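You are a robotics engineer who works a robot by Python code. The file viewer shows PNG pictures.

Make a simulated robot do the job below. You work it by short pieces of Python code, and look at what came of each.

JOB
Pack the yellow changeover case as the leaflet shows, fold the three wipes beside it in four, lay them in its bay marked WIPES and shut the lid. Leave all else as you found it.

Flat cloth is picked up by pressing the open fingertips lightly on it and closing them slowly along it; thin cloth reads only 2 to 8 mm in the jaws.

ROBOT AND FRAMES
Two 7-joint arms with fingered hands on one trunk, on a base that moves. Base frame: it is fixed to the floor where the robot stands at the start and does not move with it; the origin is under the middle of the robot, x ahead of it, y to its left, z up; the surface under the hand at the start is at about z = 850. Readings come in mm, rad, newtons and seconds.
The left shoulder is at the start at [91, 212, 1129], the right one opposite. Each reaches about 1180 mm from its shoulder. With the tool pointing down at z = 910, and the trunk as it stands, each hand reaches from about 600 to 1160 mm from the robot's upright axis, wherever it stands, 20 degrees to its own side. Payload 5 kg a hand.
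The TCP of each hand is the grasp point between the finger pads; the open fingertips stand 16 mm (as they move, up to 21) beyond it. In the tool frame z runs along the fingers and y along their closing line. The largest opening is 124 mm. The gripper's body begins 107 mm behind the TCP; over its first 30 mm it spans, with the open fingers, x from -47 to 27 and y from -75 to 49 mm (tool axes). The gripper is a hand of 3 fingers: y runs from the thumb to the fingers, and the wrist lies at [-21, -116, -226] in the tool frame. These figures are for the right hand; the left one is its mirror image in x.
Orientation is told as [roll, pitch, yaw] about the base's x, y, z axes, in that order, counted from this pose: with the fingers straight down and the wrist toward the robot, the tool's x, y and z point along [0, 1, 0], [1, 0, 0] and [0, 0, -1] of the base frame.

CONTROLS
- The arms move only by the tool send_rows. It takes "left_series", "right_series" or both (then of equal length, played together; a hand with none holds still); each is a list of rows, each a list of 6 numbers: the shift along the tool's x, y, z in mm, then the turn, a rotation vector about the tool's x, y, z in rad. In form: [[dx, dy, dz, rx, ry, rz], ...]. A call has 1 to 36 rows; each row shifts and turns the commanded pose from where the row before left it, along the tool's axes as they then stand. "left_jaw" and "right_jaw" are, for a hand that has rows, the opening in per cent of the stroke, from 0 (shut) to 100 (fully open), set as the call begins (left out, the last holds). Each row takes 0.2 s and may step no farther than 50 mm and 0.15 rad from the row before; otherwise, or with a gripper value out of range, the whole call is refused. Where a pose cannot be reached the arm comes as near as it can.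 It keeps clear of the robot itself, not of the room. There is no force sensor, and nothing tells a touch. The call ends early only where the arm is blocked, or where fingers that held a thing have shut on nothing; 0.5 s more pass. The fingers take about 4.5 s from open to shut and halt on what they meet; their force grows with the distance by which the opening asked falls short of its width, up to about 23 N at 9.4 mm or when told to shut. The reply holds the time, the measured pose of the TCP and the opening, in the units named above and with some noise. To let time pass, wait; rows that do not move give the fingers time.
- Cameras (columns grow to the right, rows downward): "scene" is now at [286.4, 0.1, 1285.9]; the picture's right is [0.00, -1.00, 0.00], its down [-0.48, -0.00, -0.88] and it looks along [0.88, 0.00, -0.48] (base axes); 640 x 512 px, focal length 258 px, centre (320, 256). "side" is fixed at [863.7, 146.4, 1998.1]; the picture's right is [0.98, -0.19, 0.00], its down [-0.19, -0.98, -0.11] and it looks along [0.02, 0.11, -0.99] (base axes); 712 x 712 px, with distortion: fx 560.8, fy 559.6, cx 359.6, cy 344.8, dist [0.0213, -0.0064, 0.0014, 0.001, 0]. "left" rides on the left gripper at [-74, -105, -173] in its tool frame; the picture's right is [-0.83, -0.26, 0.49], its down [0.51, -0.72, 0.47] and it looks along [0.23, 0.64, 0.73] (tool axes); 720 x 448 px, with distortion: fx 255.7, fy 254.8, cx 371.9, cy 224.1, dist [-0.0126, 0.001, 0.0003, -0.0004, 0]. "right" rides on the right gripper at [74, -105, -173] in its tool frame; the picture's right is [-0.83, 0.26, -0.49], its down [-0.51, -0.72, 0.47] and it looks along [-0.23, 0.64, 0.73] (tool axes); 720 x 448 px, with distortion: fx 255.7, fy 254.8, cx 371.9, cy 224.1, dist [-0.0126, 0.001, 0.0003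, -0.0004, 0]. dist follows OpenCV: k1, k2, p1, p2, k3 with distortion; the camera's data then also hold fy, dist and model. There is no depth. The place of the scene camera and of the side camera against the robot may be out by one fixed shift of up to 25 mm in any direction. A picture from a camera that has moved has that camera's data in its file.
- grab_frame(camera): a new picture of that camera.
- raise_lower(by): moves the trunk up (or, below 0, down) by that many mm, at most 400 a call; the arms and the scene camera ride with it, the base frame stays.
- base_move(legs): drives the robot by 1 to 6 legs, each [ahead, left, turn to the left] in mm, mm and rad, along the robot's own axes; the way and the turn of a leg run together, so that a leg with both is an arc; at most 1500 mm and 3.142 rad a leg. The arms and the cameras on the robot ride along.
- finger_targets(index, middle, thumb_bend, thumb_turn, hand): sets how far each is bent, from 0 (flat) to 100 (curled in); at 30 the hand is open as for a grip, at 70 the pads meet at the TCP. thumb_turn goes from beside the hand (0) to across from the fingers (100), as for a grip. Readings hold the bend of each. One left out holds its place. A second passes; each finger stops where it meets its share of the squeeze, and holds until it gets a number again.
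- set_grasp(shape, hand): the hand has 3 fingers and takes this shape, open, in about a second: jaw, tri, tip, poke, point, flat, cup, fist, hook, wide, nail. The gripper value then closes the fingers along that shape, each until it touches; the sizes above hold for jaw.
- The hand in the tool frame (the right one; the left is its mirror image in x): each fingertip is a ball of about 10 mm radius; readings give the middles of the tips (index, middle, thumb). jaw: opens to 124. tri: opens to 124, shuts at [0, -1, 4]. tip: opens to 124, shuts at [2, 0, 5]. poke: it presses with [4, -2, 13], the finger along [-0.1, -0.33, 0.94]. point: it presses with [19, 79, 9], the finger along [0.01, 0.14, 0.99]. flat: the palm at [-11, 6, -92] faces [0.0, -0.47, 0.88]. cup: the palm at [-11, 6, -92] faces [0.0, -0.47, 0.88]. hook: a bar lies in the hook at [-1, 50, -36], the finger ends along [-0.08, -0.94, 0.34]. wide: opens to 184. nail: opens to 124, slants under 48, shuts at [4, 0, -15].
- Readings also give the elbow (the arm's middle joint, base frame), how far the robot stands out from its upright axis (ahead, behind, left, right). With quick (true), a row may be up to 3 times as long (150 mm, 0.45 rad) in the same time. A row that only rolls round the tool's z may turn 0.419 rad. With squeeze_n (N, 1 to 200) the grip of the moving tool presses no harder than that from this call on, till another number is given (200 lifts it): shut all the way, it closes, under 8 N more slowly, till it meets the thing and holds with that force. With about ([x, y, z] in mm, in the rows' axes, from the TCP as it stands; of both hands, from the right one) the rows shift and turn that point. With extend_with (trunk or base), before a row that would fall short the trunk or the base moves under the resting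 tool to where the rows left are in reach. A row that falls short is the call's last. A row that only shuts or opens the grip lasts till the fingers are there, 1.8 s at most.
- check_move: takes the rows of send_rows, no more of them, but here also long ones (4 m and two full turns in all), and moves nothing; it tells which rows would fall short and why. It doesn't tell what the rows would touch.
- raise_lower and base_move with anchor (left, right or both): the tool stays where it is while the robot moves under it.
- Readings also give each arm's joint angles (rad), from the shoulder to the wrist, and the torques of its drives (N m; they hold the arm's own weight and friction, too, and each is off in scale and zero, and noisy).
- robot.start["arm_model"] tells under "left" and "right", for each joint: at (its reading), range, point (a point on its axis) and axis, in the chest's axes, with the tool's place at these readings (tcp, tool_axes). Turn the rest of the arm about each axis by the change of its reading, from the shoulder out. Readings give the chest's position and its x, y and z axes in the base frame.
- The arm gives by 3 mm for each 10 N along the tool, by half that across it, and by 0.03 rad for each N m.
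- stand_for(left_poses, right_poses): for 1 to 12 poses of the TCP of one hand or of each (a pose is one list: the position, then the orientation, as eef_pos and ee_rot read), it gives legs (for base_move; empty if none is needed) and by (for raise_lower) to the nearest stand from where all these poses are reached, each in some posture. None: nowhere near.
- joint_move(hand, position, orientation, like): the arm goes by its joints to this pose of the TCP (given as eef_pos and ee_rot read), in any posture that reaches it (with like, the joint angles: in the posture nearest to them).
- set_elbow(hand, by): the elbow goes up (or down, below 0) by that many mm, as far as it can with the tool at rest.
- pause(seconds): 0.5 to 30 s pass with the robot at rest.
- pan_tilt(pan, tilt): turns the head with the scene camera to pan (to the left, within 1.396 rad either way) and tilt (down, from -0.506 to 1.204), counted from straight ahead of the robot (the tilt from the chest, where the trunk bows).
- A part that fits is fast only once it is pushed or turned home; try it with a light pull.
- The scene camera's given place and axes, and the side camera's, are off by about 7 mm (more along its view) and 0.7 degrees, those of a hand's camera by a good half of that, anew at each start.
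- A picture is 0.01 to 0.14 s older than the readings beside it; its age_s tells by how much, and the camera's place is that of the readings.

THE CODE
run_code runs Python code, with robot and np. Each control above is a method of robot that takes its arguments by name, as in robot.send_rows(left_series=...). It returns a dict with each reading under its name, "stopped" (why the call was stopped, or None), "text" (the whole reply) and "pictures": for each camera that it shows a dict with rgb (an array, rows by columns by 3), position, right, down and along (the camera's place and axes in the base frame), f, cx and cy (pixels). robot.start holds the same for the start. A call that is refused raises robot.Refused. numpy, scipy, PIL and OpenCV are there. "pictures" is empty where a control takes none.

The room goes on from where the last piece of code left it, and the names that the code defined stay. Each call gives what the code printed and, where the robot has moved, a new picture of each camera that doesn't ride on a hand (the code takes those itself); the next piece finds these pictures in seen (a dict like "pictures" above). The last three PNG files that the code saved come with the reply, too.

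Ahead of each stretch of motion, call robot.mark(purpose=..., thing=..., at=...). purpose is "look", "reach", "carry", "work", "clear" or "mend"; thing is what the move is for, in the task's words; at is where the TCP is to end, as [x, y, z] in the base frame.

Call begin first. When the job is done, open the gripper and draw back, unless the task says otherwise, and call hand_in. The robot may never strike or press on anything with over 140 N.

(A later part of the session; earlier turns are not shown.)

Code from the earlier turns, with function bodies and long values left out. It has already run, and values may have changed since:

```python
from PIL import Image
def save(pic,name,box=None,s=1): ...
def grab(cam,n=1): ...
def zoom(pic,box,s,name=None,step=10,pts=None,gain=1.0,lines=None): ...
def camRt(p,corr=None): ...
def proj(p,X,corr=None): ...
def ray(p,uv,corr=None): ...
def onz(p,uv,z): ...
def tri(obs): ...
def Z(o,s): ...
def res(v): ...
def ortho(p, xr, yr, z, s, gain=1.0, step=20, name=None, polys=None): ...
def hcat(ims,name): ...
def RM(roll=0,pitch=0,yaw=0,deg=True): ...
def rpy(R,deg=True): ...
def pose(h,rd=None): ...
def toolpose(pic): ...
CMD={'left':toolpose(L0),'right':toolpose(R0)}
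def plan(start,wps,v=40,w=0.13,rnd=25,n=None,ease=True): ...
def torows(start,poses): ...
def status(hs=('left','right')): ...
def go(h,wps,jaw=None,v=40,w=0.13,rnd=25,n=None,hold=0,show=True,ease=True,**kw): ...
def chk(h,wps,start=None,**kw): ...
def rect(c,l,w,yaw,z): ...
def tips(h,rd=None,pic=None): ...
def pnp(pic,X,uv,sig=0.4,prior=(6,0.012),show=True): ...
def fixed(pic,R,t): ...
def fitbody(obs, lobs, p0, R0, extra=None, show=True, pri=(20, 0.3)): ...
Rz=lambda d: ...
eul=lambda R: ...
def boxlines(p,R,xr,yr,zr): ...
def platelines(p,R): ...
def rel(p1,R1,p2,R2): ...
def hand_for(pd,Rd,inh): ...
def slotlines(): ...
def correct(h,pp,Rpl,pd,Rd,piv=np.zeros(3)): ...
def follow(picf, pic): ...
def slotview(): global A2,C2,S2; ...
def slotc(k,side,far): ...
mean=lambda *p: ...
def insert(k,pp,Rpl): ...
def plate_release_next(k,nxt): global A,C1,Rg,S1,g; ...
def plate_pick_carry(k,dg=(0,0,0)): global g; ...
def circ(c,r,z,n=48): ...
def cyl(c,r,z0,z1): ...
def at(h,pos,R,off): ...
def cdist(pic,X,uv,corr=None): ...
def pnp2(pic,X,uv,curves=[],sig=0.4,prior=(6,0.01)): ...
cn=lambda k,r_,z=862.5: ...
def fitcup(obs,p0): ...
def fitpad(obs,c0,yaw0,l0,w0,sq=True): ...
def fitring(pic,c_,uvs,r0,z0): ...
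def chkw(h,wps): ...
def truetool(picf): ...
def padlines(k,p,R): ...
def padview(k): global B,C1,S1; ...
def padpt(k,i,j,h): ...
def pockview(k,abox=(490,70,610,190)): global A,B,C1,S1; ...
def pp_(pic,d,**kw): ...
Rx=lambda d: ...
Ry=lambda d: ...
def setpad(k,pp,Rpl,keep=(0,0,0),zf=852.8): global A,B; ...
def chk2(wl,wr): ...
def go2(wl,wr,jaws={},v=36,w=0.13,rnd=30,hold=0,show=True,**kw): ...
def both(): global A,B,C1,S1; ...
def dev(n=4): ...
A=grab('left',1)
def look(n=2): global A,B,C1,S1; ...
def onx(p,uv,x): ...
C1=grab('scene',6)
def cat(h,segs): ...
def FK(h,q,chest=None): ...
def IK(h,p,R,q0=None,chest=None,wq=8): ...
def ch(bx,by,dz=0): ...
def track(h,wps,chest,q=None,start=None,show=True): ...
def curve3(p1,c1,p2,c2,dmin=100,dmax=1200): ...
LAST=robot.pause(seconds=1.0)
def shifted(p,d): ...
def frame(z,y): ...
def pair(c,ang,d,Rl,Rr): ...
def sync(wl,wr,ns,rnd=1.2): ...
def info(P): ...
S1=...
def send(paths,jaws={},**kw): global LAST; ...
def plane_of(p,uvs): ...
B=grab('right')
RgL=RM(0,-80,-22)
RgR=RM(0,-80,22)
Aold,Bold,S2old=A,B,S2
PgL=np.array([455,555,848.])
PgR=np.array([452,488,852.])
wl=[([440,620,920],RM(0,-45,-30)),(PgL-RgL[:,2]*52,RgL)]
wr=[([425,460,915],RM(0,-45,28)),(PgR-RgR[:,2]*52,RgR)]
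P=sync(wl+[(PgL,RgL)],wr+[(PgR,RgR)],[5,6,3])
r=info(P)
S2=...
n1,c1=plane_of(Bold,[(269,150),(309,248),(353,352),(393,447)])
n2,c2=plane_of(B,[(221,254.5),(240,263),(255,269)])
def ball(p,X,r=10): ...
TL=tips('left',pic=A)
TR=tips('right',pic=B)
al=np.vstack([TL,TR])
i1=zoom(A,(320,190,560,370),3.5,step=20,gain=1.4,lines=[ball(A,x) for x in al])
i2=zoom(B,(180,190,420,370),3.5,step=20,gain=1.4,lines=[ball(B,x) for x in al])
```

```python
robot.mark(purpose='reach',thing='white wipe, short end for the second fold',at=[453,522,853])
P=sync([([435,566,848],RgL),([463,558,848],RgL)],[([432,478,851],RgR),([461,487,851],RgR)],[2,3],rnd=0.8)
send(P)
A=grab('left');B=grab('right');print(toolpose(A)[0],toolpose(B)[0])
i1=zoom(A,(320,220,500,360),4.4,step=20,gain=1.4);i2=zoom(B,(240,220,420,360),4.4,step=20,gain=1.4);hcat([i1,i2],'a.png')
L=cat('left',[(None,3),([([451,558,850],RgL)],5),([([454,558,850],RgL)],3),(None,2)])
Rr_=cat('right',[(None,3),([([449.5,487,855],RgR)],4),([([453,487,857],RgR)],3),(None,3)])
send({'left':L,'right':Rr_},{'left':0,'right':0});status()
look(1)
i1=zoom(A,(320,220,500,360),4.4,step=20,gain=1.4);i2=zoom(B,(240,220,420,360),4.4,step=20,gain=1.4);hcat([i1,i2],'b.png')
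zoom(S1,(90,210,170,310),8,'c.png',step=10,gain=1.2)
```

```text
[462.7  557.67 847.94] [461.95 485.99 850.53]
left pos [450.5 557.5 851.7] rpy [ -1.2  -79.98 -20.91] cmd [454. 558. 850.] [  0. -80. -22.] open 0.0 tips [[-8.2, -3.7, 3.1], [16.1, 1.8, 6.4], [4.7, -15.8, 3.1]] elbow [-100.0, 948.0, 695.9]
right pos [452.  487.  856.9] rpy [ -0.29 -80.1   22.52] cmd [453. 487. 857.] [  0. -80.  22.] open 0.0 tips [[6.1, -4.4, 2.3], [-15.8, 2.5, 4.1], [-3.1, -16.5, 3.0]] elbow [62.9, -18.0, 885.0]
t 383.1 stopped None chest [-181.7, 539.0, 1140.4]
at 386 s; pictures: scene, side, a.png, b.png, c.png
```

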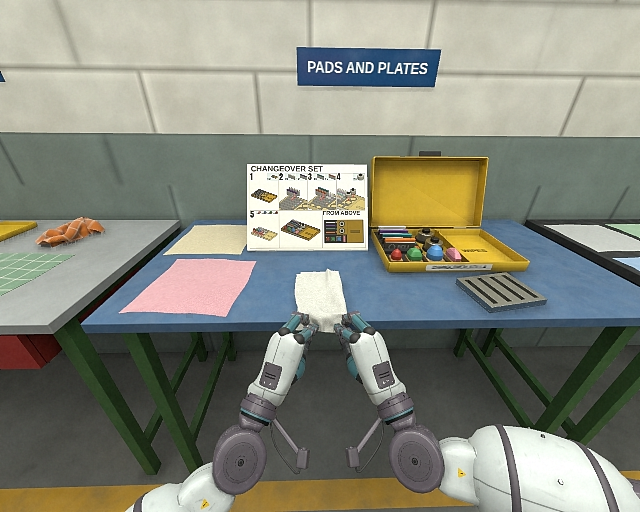

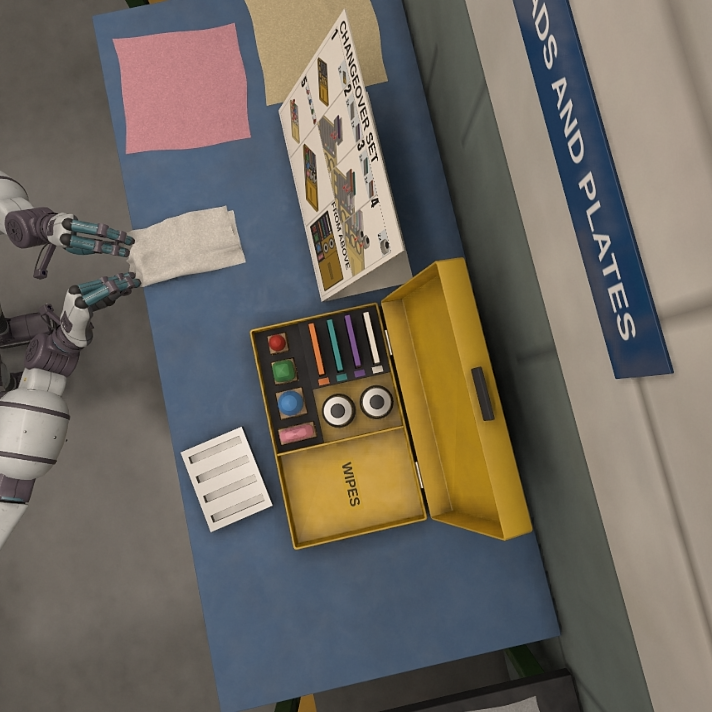

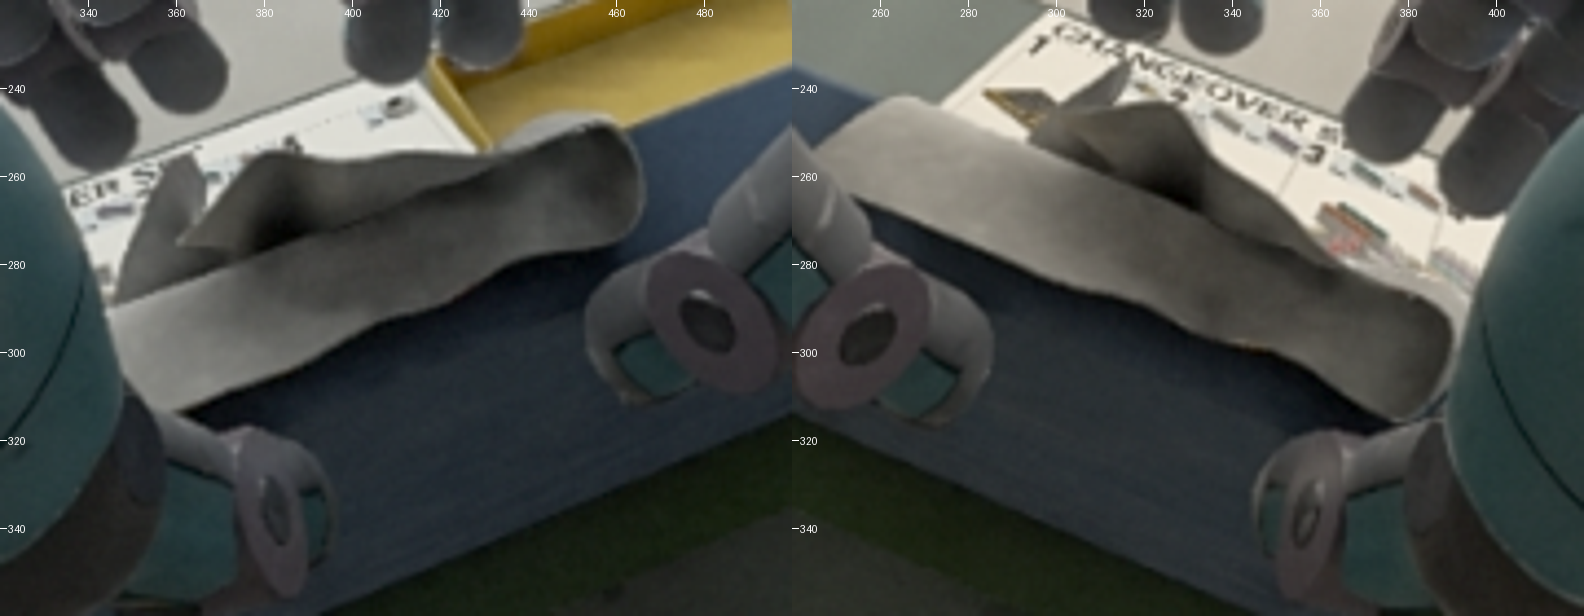

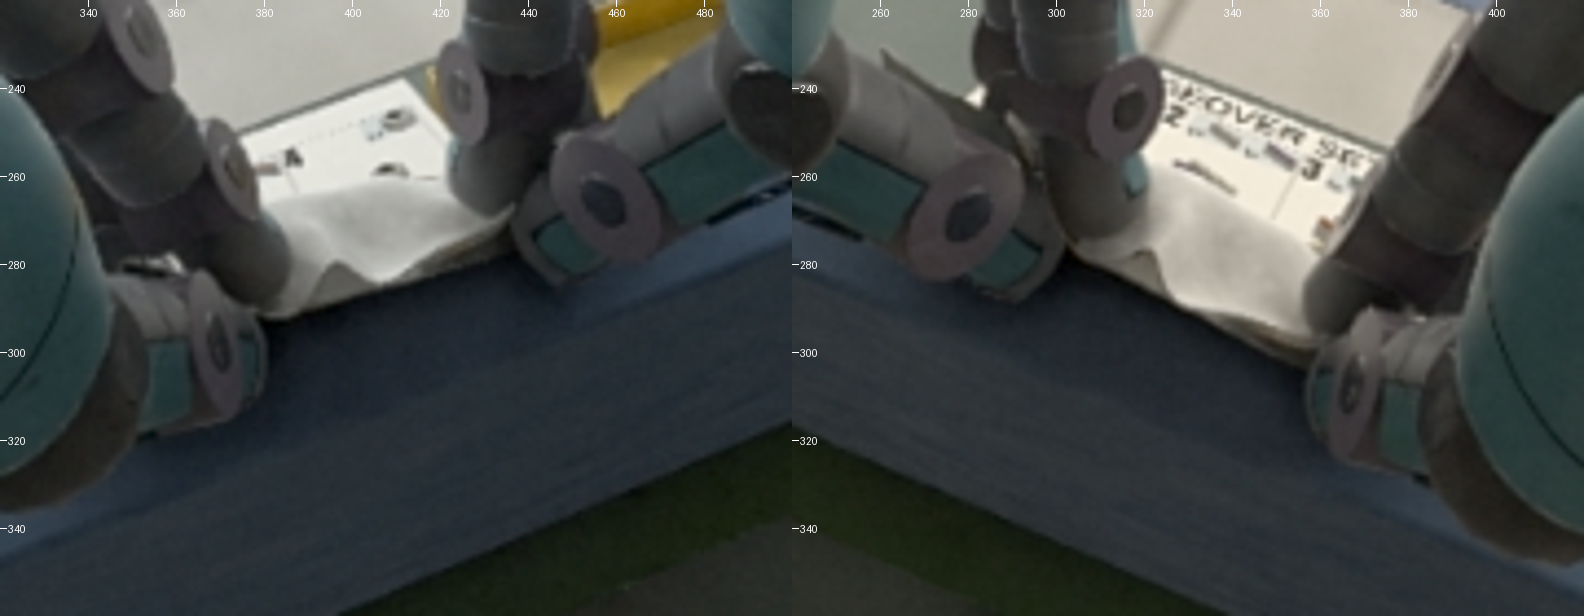

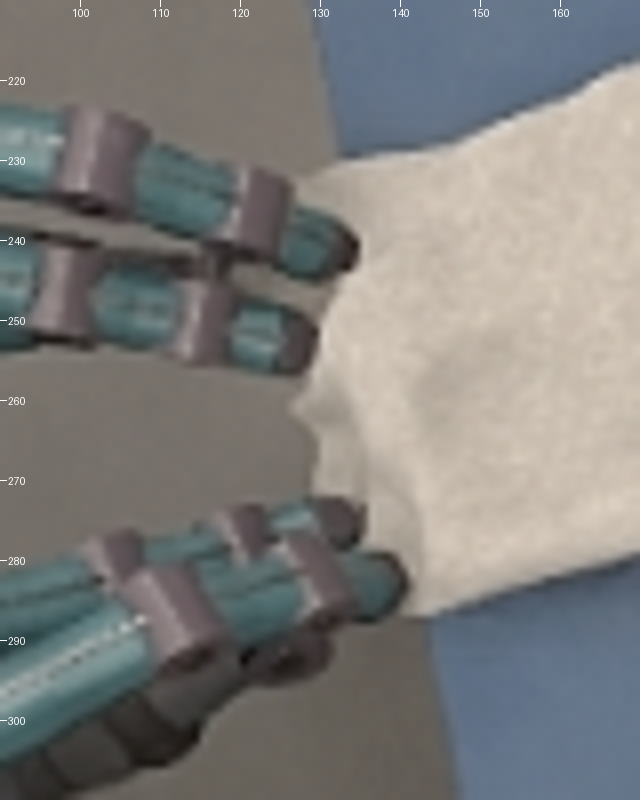

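```python
def hang(th): return Ry(th)@RgL,Ry(th)@RgR
def pr2(x,yc,z,th,d=71,dz=-7):
    a,b=hang(th); return ([x,yc+d/2,z+dz],a),([x,yc-d/2,z],b)
print(LAST['left_joint angles'],LAST['right_joint angles'])
Q=[pr2(456,522.5,890,8),pr2(510,522.5,1000,45),pr2(565,522.5,1190,70,dz=-3)]
wl=[a for a,b in Q];wr=[b for a,b in Q]
P=sync(wl,wr,[3,6,7]);r=info(P);track('left',wl,None);track('right',wr,None)
```

```text
[0.675, 0.464, -0.59, 2.053, -1.768, -0.389, 2.093] [1.323, 0.88, -1.417, 2.07, -1.412, -1.038, 2.138]
left 19 max step 28.8 mm 0.107 rad
right 19 max step 28.3 mm 0.107 rad
dist [71, 71, 71, 71, 71, 71, 71, 71, 71, 71, 71, 71, 71, 71, 71, 71, 71, 71, 71]
every row is in reach
left [456. 558. 883.] err 0.0 q [0.85, 0.61, -0.74, 2.16, -1.12, -0.56, 1.64] elbow [ -39. 1006.  743.] wrist [231. 669. 839.]
left [510. 558. 993.] err 0.0 q [1.5, 0.71, -0.88, 2.21, 0.28, -1.13, 1.18] elbow [ 148. 1041.  912.] wrist [ 304.  669. 1093.]
left [ 565.  558. 1187.] err 0.0 q [1.98, 0.51, -0.77, 1.77, 0.97, -1.55, 1.0] elbow [ 261.  963. 1075.] wrist [ 421.  668. 1365.]
right [456. 487. 890.] err 0.0 q [1.39, 0.92, -1.4, 2.18, -1.12, -0.99, 2.0] elbow [ 69. -31. 912.] wrist [231. 376. 846.]
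right [ 510.  487. 1000.] err 0.0 q [1.93, 0.93, -1.38, 2.23, 0.28, -0.98, 1.55] elbow [ 143.  -35. 1064.] wrist [ 304.  376. 1100.]
right [ 565.  487. 1190.] err 0.0 q [2.32, 0.75, -1.26, 1.79, 1.25, -1.22, 1.12] elbow [ 205.   29. 1198.] wrist [ 421.  376. 1368.]
at 391 s; pictures: scene, side
```

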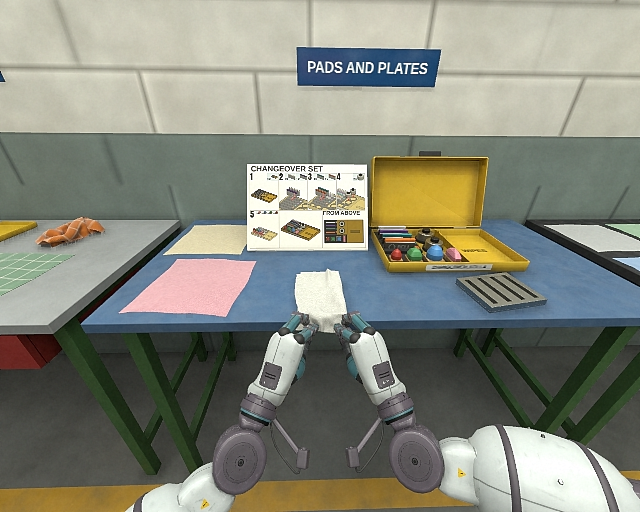

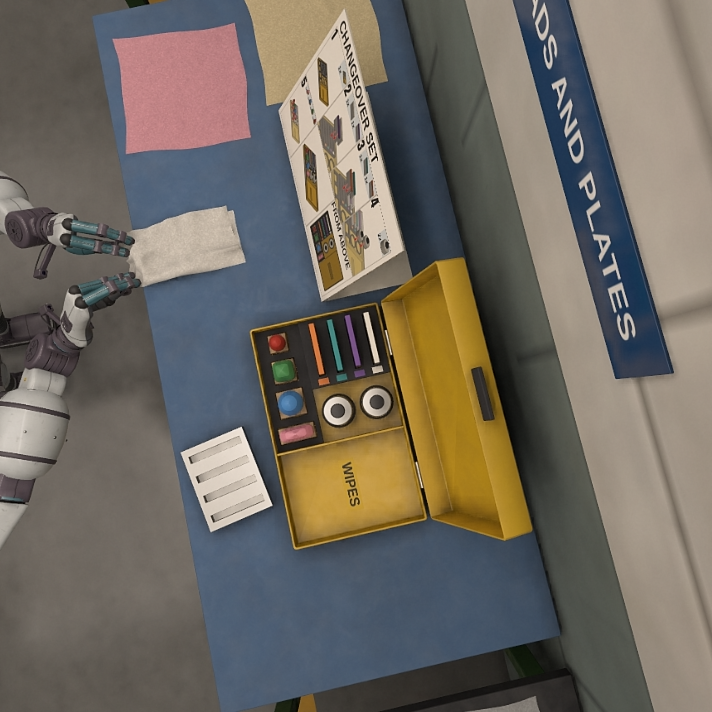

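```python
robot.mark(purpose='carry',thing='white wipe',at=[565,522,1190])
Q=[pr2(448,522.5,888,6),pr2(510,522.5,1000,45)]
send(sync([a for a,b in Q],[b for a,b in Q],[3,6]));status()
look(1)
i1=zoom(A,(320,180,560,448),3,step=20,gain=1.2);i2=zoom(B,(180,180,420,448),3,step=20,gain=1.2);hcat([i1,i2],'a.png')
i1=zoom(S1,(90,180,270,320),4.5,step=20,gain=1.2);i2=zoom(C1,(270,210,380,330),5.5,step=20);hcat([i1,i2],'c.png')
```

```text
left pos [508.7 557.5 993.2] rpy [-19.42 -35.29  -4.7 ] cmd [510. 558. 993.] [-19.02 -35.63  -4.59] open 0.0 tips [[-8.6, -2.5, 3.3], [16.9, 2.9, 5.0], [4.5, -15.1, 3.1]] elbow [141.1, 1017.9, 873.0]
right pos [509.5 487.6 999.5] rpy [ 18.91 -35.7    4.98] cmd [ 510.  487. 1000.] [ 19.02 -35.63   4.59] open 0.0 tips [[6.5, -3.4, 2.4], [-15.8, 2.5, 4.1], [-3.0, -15.4, 3.6]] elbow [143.2, -34.1, 1054.0]
t 394.8 stopped None chest [-180.7, 539.1, 1139.8]
at 398 s; pictures: scene, side, a.png, c.png
```

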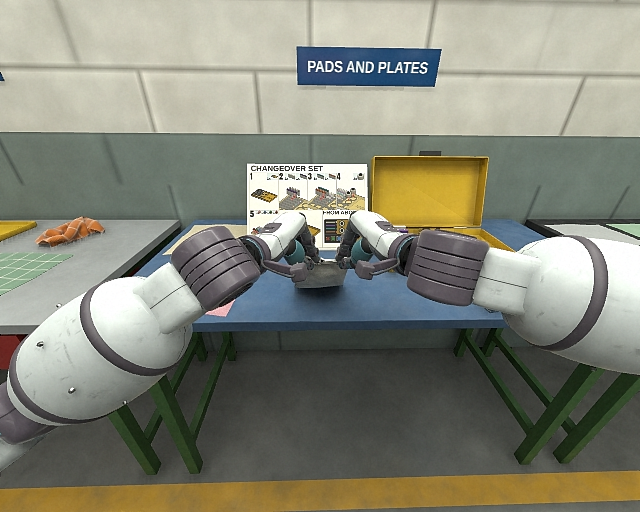

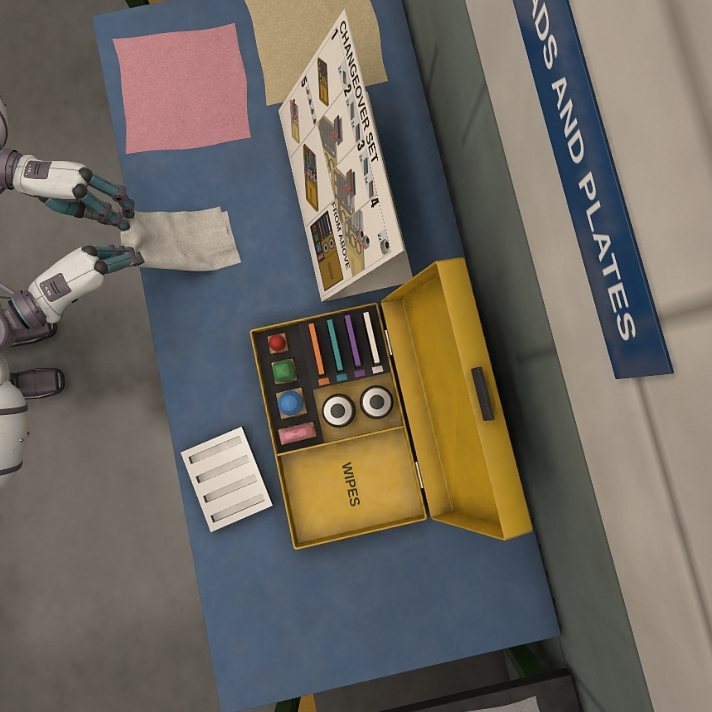

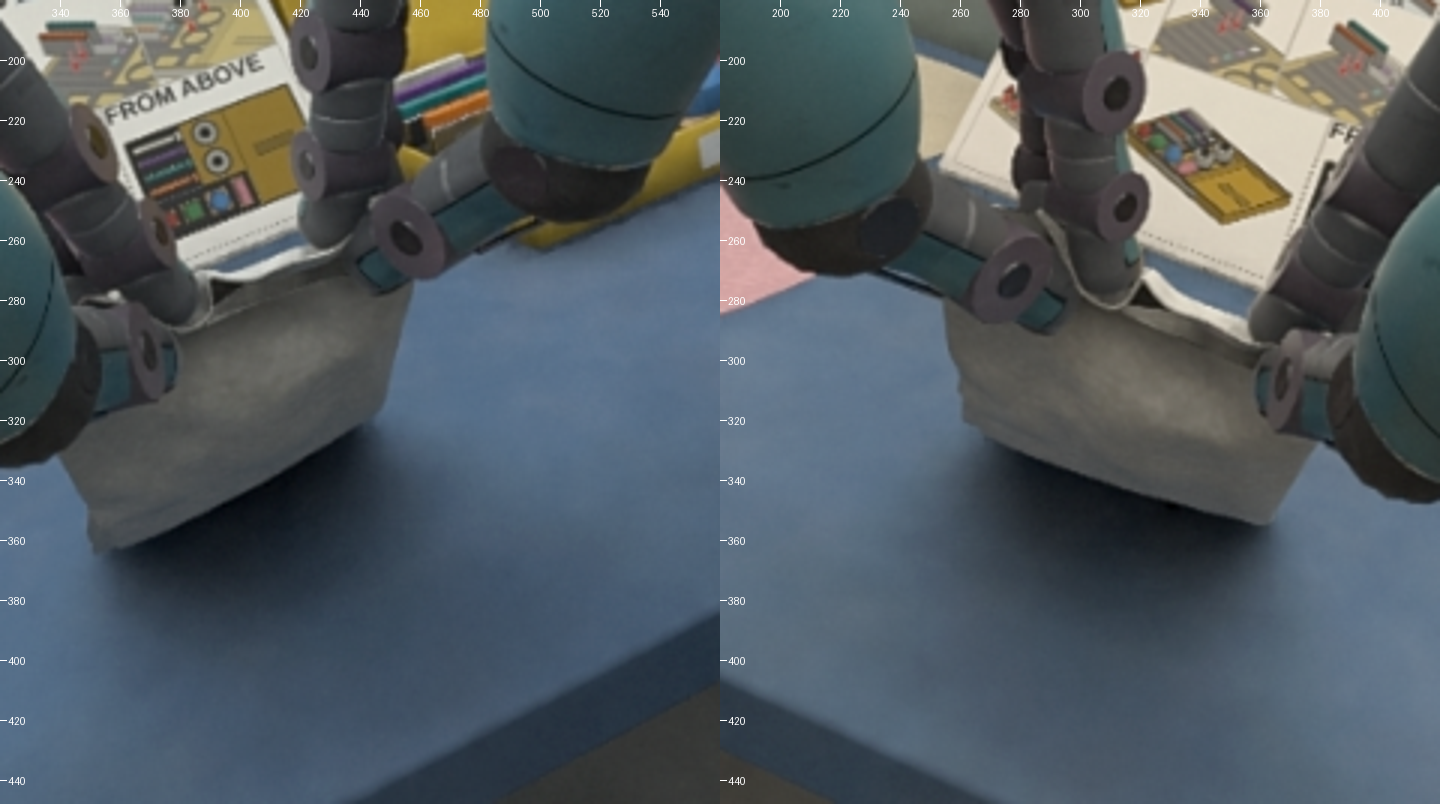

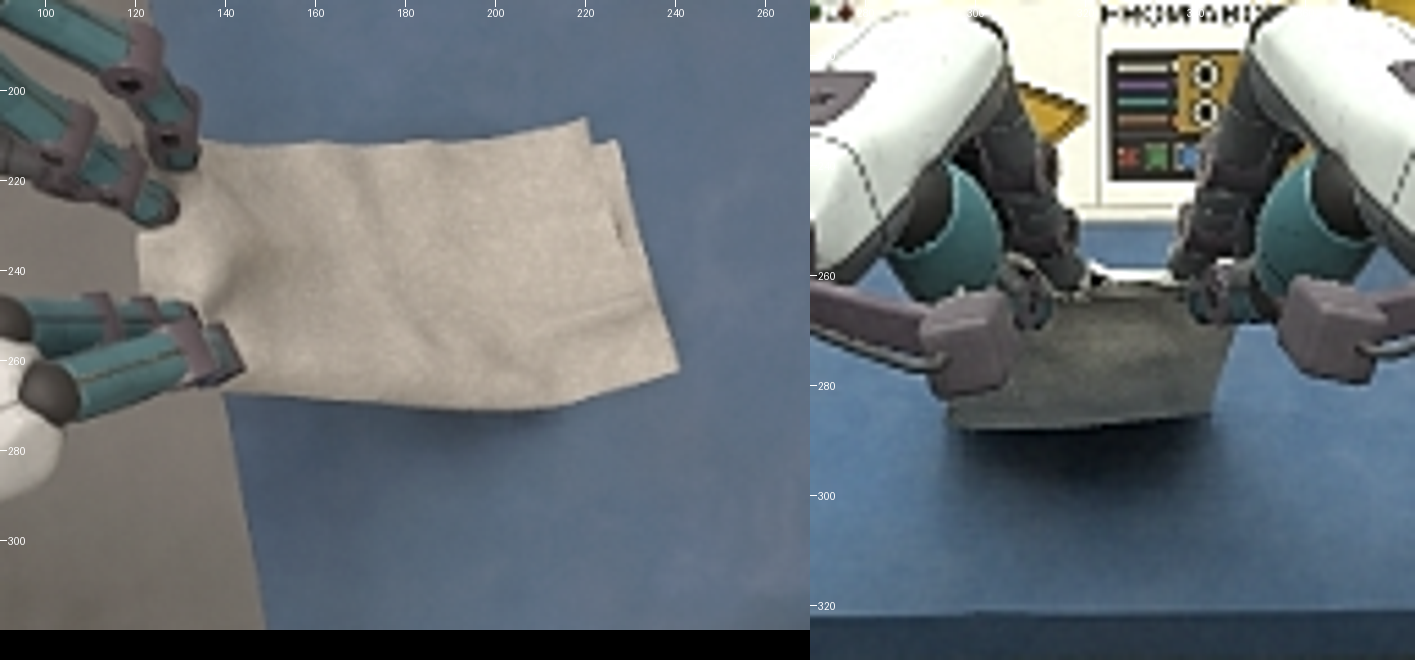

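```python
robot.mark(purpose='carry',thing='white wipe',at=[741,-16,1190])
Q=[pr2(565,522.5,1195,70,dz=-3)]
send(sync([a for a,b in Q],[b for a,b in Q],[7]))
LAST=robot.base_move(legs=[[176,-538,0]])
print(LAST['stopped'],LAST['robot x, y, heading'])
for h in ('left','right'): CMD[h]=toolpose(grab(h,3))
status()
look(2)
Image.fromarray(A['rgb']).resize((1080,672)).save('a.png');Image.fromarray(B['rgb']).resize((1080,672)).save('b.png')
zoom(C1,(220,130,420,340),4.5,'c.png',step=20)
```

```text
None [-78.9, 1.1, 0.004]
left pos [ 740.5   22.8 1192.4] rpy [-21.08 -10.71  -4.13] cmd [ 740.82   21.78 1191.57] [-21.08 -10.66  -4.1 ] open 0.0 tips [[-9.9, -1.4, 2.4], [16.9, 2.9, 5.0], [2.4, -14.0, 3.1]] elbow [446.0, 401.8, 1051.1]
right pos [ 739.6  -47.3 1195. ] rpy [ 20.97 -10.71   4.01] cmd [ 740.16  -47.79 1194.52] [ 21.05 -10.65   3.99] open 0.0 tips [[4.8, -2.6, 2.9], [-15.8, 2.5, 4.1], [-3.0, -15.4, 3.6]] elbow [382.8, -506.0, 1197.0]
t 407.1 stopped None chest [-4.8, 3.8, 1139.6]
at 412 s; pictures: scene, side, a.png, b.png, c.png
```

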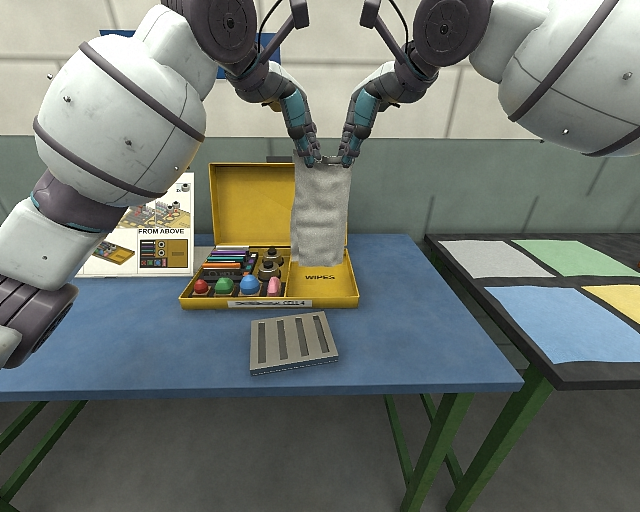

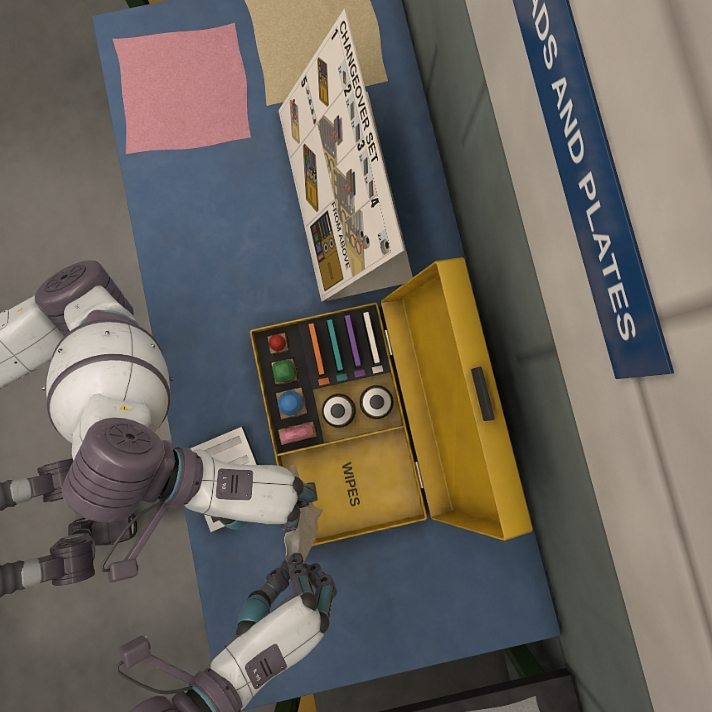

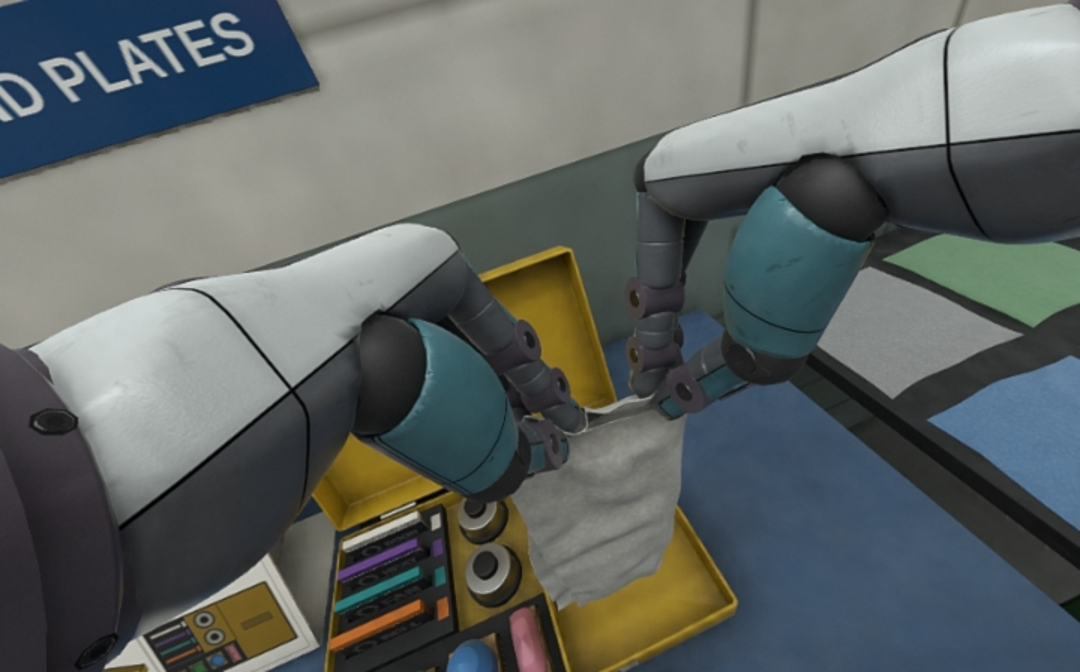

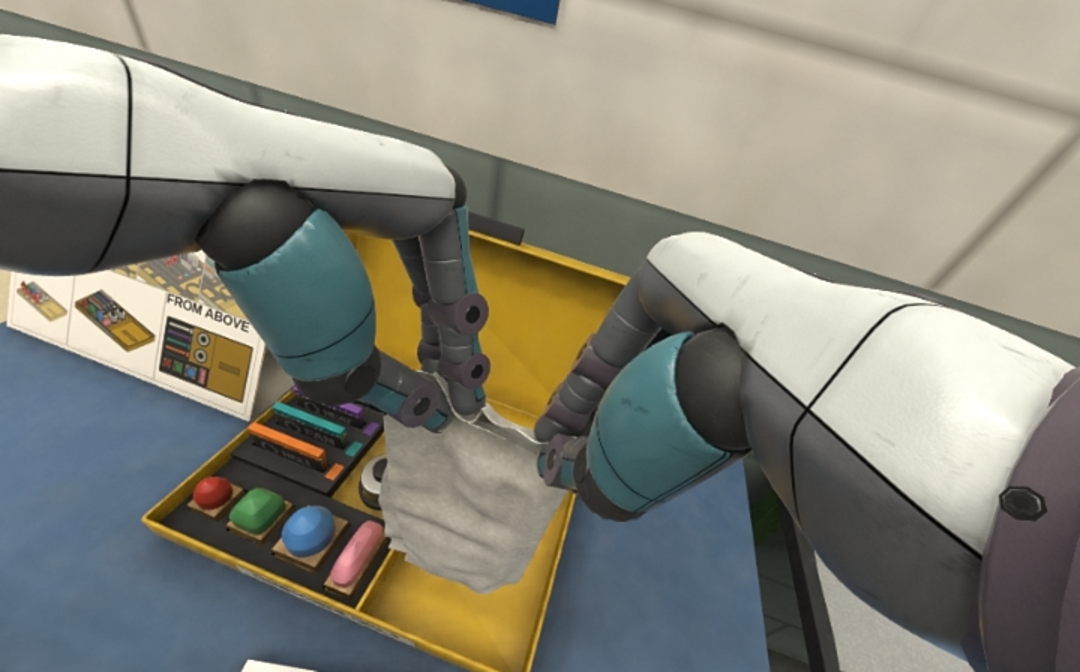

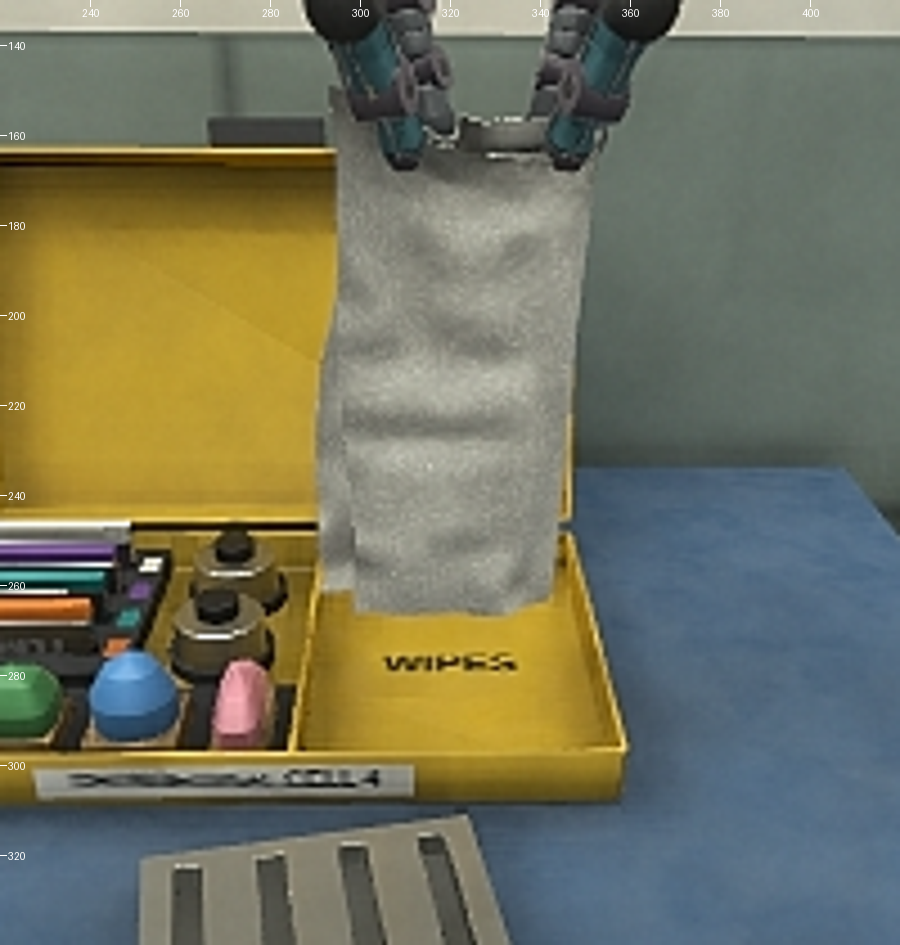

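```python
look(2)
for nm,uv in [('bl2',(292,260.5)),('bl1',(299,265.5)),('bm',(332,266)),('br',(342.3,262.5)),('tl',(293.5,149)),('tr',(354.5,160)),('ml',(290.5,225)),('mr',(345.5,225))]: print(nm,onx(C1,uv,738).round(0))
print(tri([(A,(373,405)),(B,(260,368))]),tri([(A,(437,381)),(B,(345,386))]))
rim=np.array([(677.5,334,880.8),(690,-94,880.8),(946,-87,880.8),(934,342,880.8),(677.5,334,880.8)]);div=np.array([(686,85,879),(941,92,879)])
i1=zoom(A,(330,300,520,448),4,step=20,lines=[proj(A,rim),proj(A,div)]);i2=zoom(B,(200,300,400,448),4,step=20,lines=[proj(B,rim),proj(B,div)]);hcat([i1,i2],'a.png')
ortho(C1,(660,980),(-130,160),880.8,3,name='c.png',polys=[rim,div])
```

```text
bl2 [738.  69. 953.]
bl1 [738.  52. 939.]
bm [738. -30. 939.]
br [738. -55. 949.]
tl [ 738.   55. 1207.]
tr [ 738.  -67. 1188.]
ml [ 738.   68. 1047.]
mr [ 738.  -57. 1048.]
[740.77  80.71 902.34] [858.65 -59.02 565.26]
at 412 s; pictures: a.png, c.png
```

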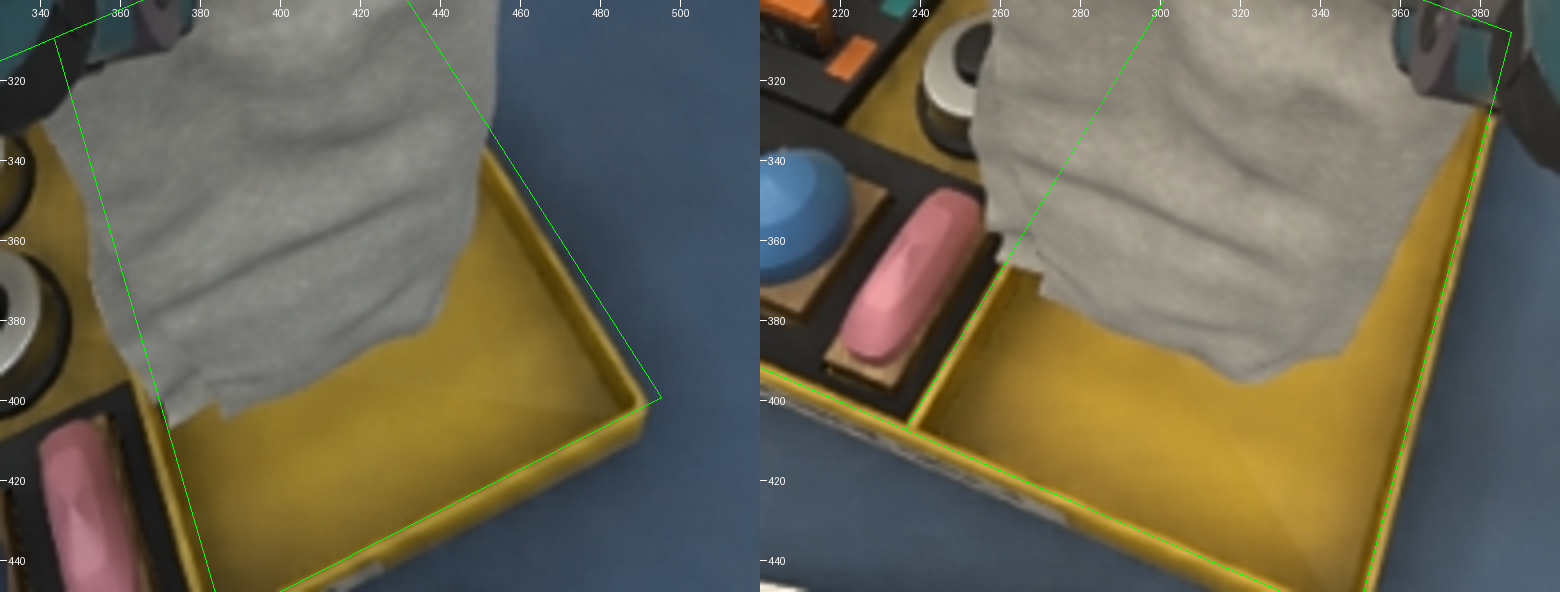

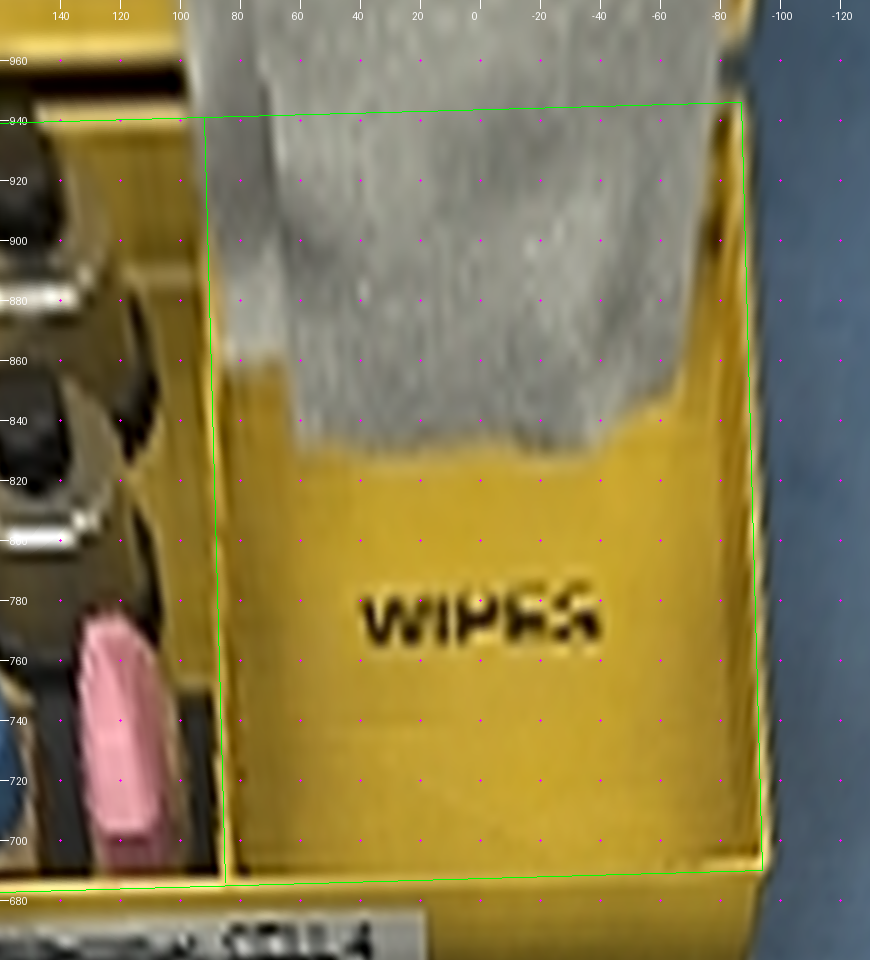

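```python
robot.mark(purpose='work',thing='white wipe, second fold, into the WIPES bay',at=[918,-6,992])
Q=[pr2(778,-8,1132,68,d=70),pr2(800,-8,1104,68,d=70),pr2(920,-5,992,66,d=70)]
wl=[a for a,b in Q];wr=[b for a,b in Q]
P=sync(wl,wr,[4,2,8]);r=info(P);track('left',wl,None);track('right',wr,None)
if 'every row' in r['text']:
    send(P);status()
    look(2)
    ortho(A,(680,960),(-110,120),857,3.3,name='a.png');ortho(B,(680,960),(-110,120),857,3.3,name='b.png')
    i1=ortho(C1,(680,960),(-110,120),855,3);i2=ortho(S1,(680,960),(-110,120),855,3);hcat([i1,i2],'c.png')
```

```text
left 17 max step 20.5 mm 0.008 rad
right 17 max step 20.5 mm 0.008 rad
dist [69, 69, 69, 70, 70, 70, 70, 70, 70, 70, 70, 70, 70, 70, 70, 70, 70]
every row is in reach
left [ 778.   27. 1125.] err 0.0 q [1.83, 0.47, -0.7, 1.75, 0.84, -1.49, 0.9] elbow [ 433.  411. 1009.] wrist [ 628.  137. 1298.]
left [ 800.   27. 1097.] err 0.0 q [1.8, 0.46, -0.71, 1.71, 0.81, -1.43, 0.87] elbow [430. 408. 996.] wrist [ 650.  137. 1270.]
left [920.  30. 985.] err 0.0 q [1.74, 0.38, -0.77, 1.38, 0.75, -1.12, 0.69] elbow [435. 370. 964.] wrist [ 764.  140. 1152.]
right [ 778.  -43. 1132.] err 0.0 q [2.23, 0.73, -1.29, 1.76, 1.14, -1.12, 1.12] elbow [ 391. -501. 1165.] wrist [ 627. -154. 1305.]
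right [ 800.  -43. 1104.] err 0.0 q [2.2, 0.72, -1.3, 1.72, 1.11, -1.07, 1.1] elbow [ 396. -495. 1152.] wrist [ 649. -154. 1277.]
right [920. -40. 992.] err 0.0 q [2.08, 0.58, -1.36, 1.39, 1.04, -0.83, 0.95] elbow [ 432. -438. 1099.] wrist [ 764. -151. 1159.]
left pos [919.9  29.8 985.6] rpy [-20.63 -14.73  -4.01] cmd [920.  30. 985.] [-20.72 -14.68  -3.86] open 0.0 tips [[-9.9, -1.4, 2.4], [16.9, 2.9, 5.0], [2.4, -14.0, 3.1]] elbow [434.0, 367.1, 962.0]
right pos [919.5 -39.8 992.6] rpy [ 20.91 -14.73   3.5 ] cmd [920. -40. 992.] [ 20.72 -14.68   3.86] open 0.0 tips [[4.8, -2.6, 2.9], [-15.8, 2.5, 4.1], [-3.0, -15.4, 3.6]] elbow [432.2, -438.8, 1097.9]
t 415.8 stopped None chest [-4.7, 3.2, 1140.2]
at 418 s; pictures: scene, side, a.png, b.png, c.png
```

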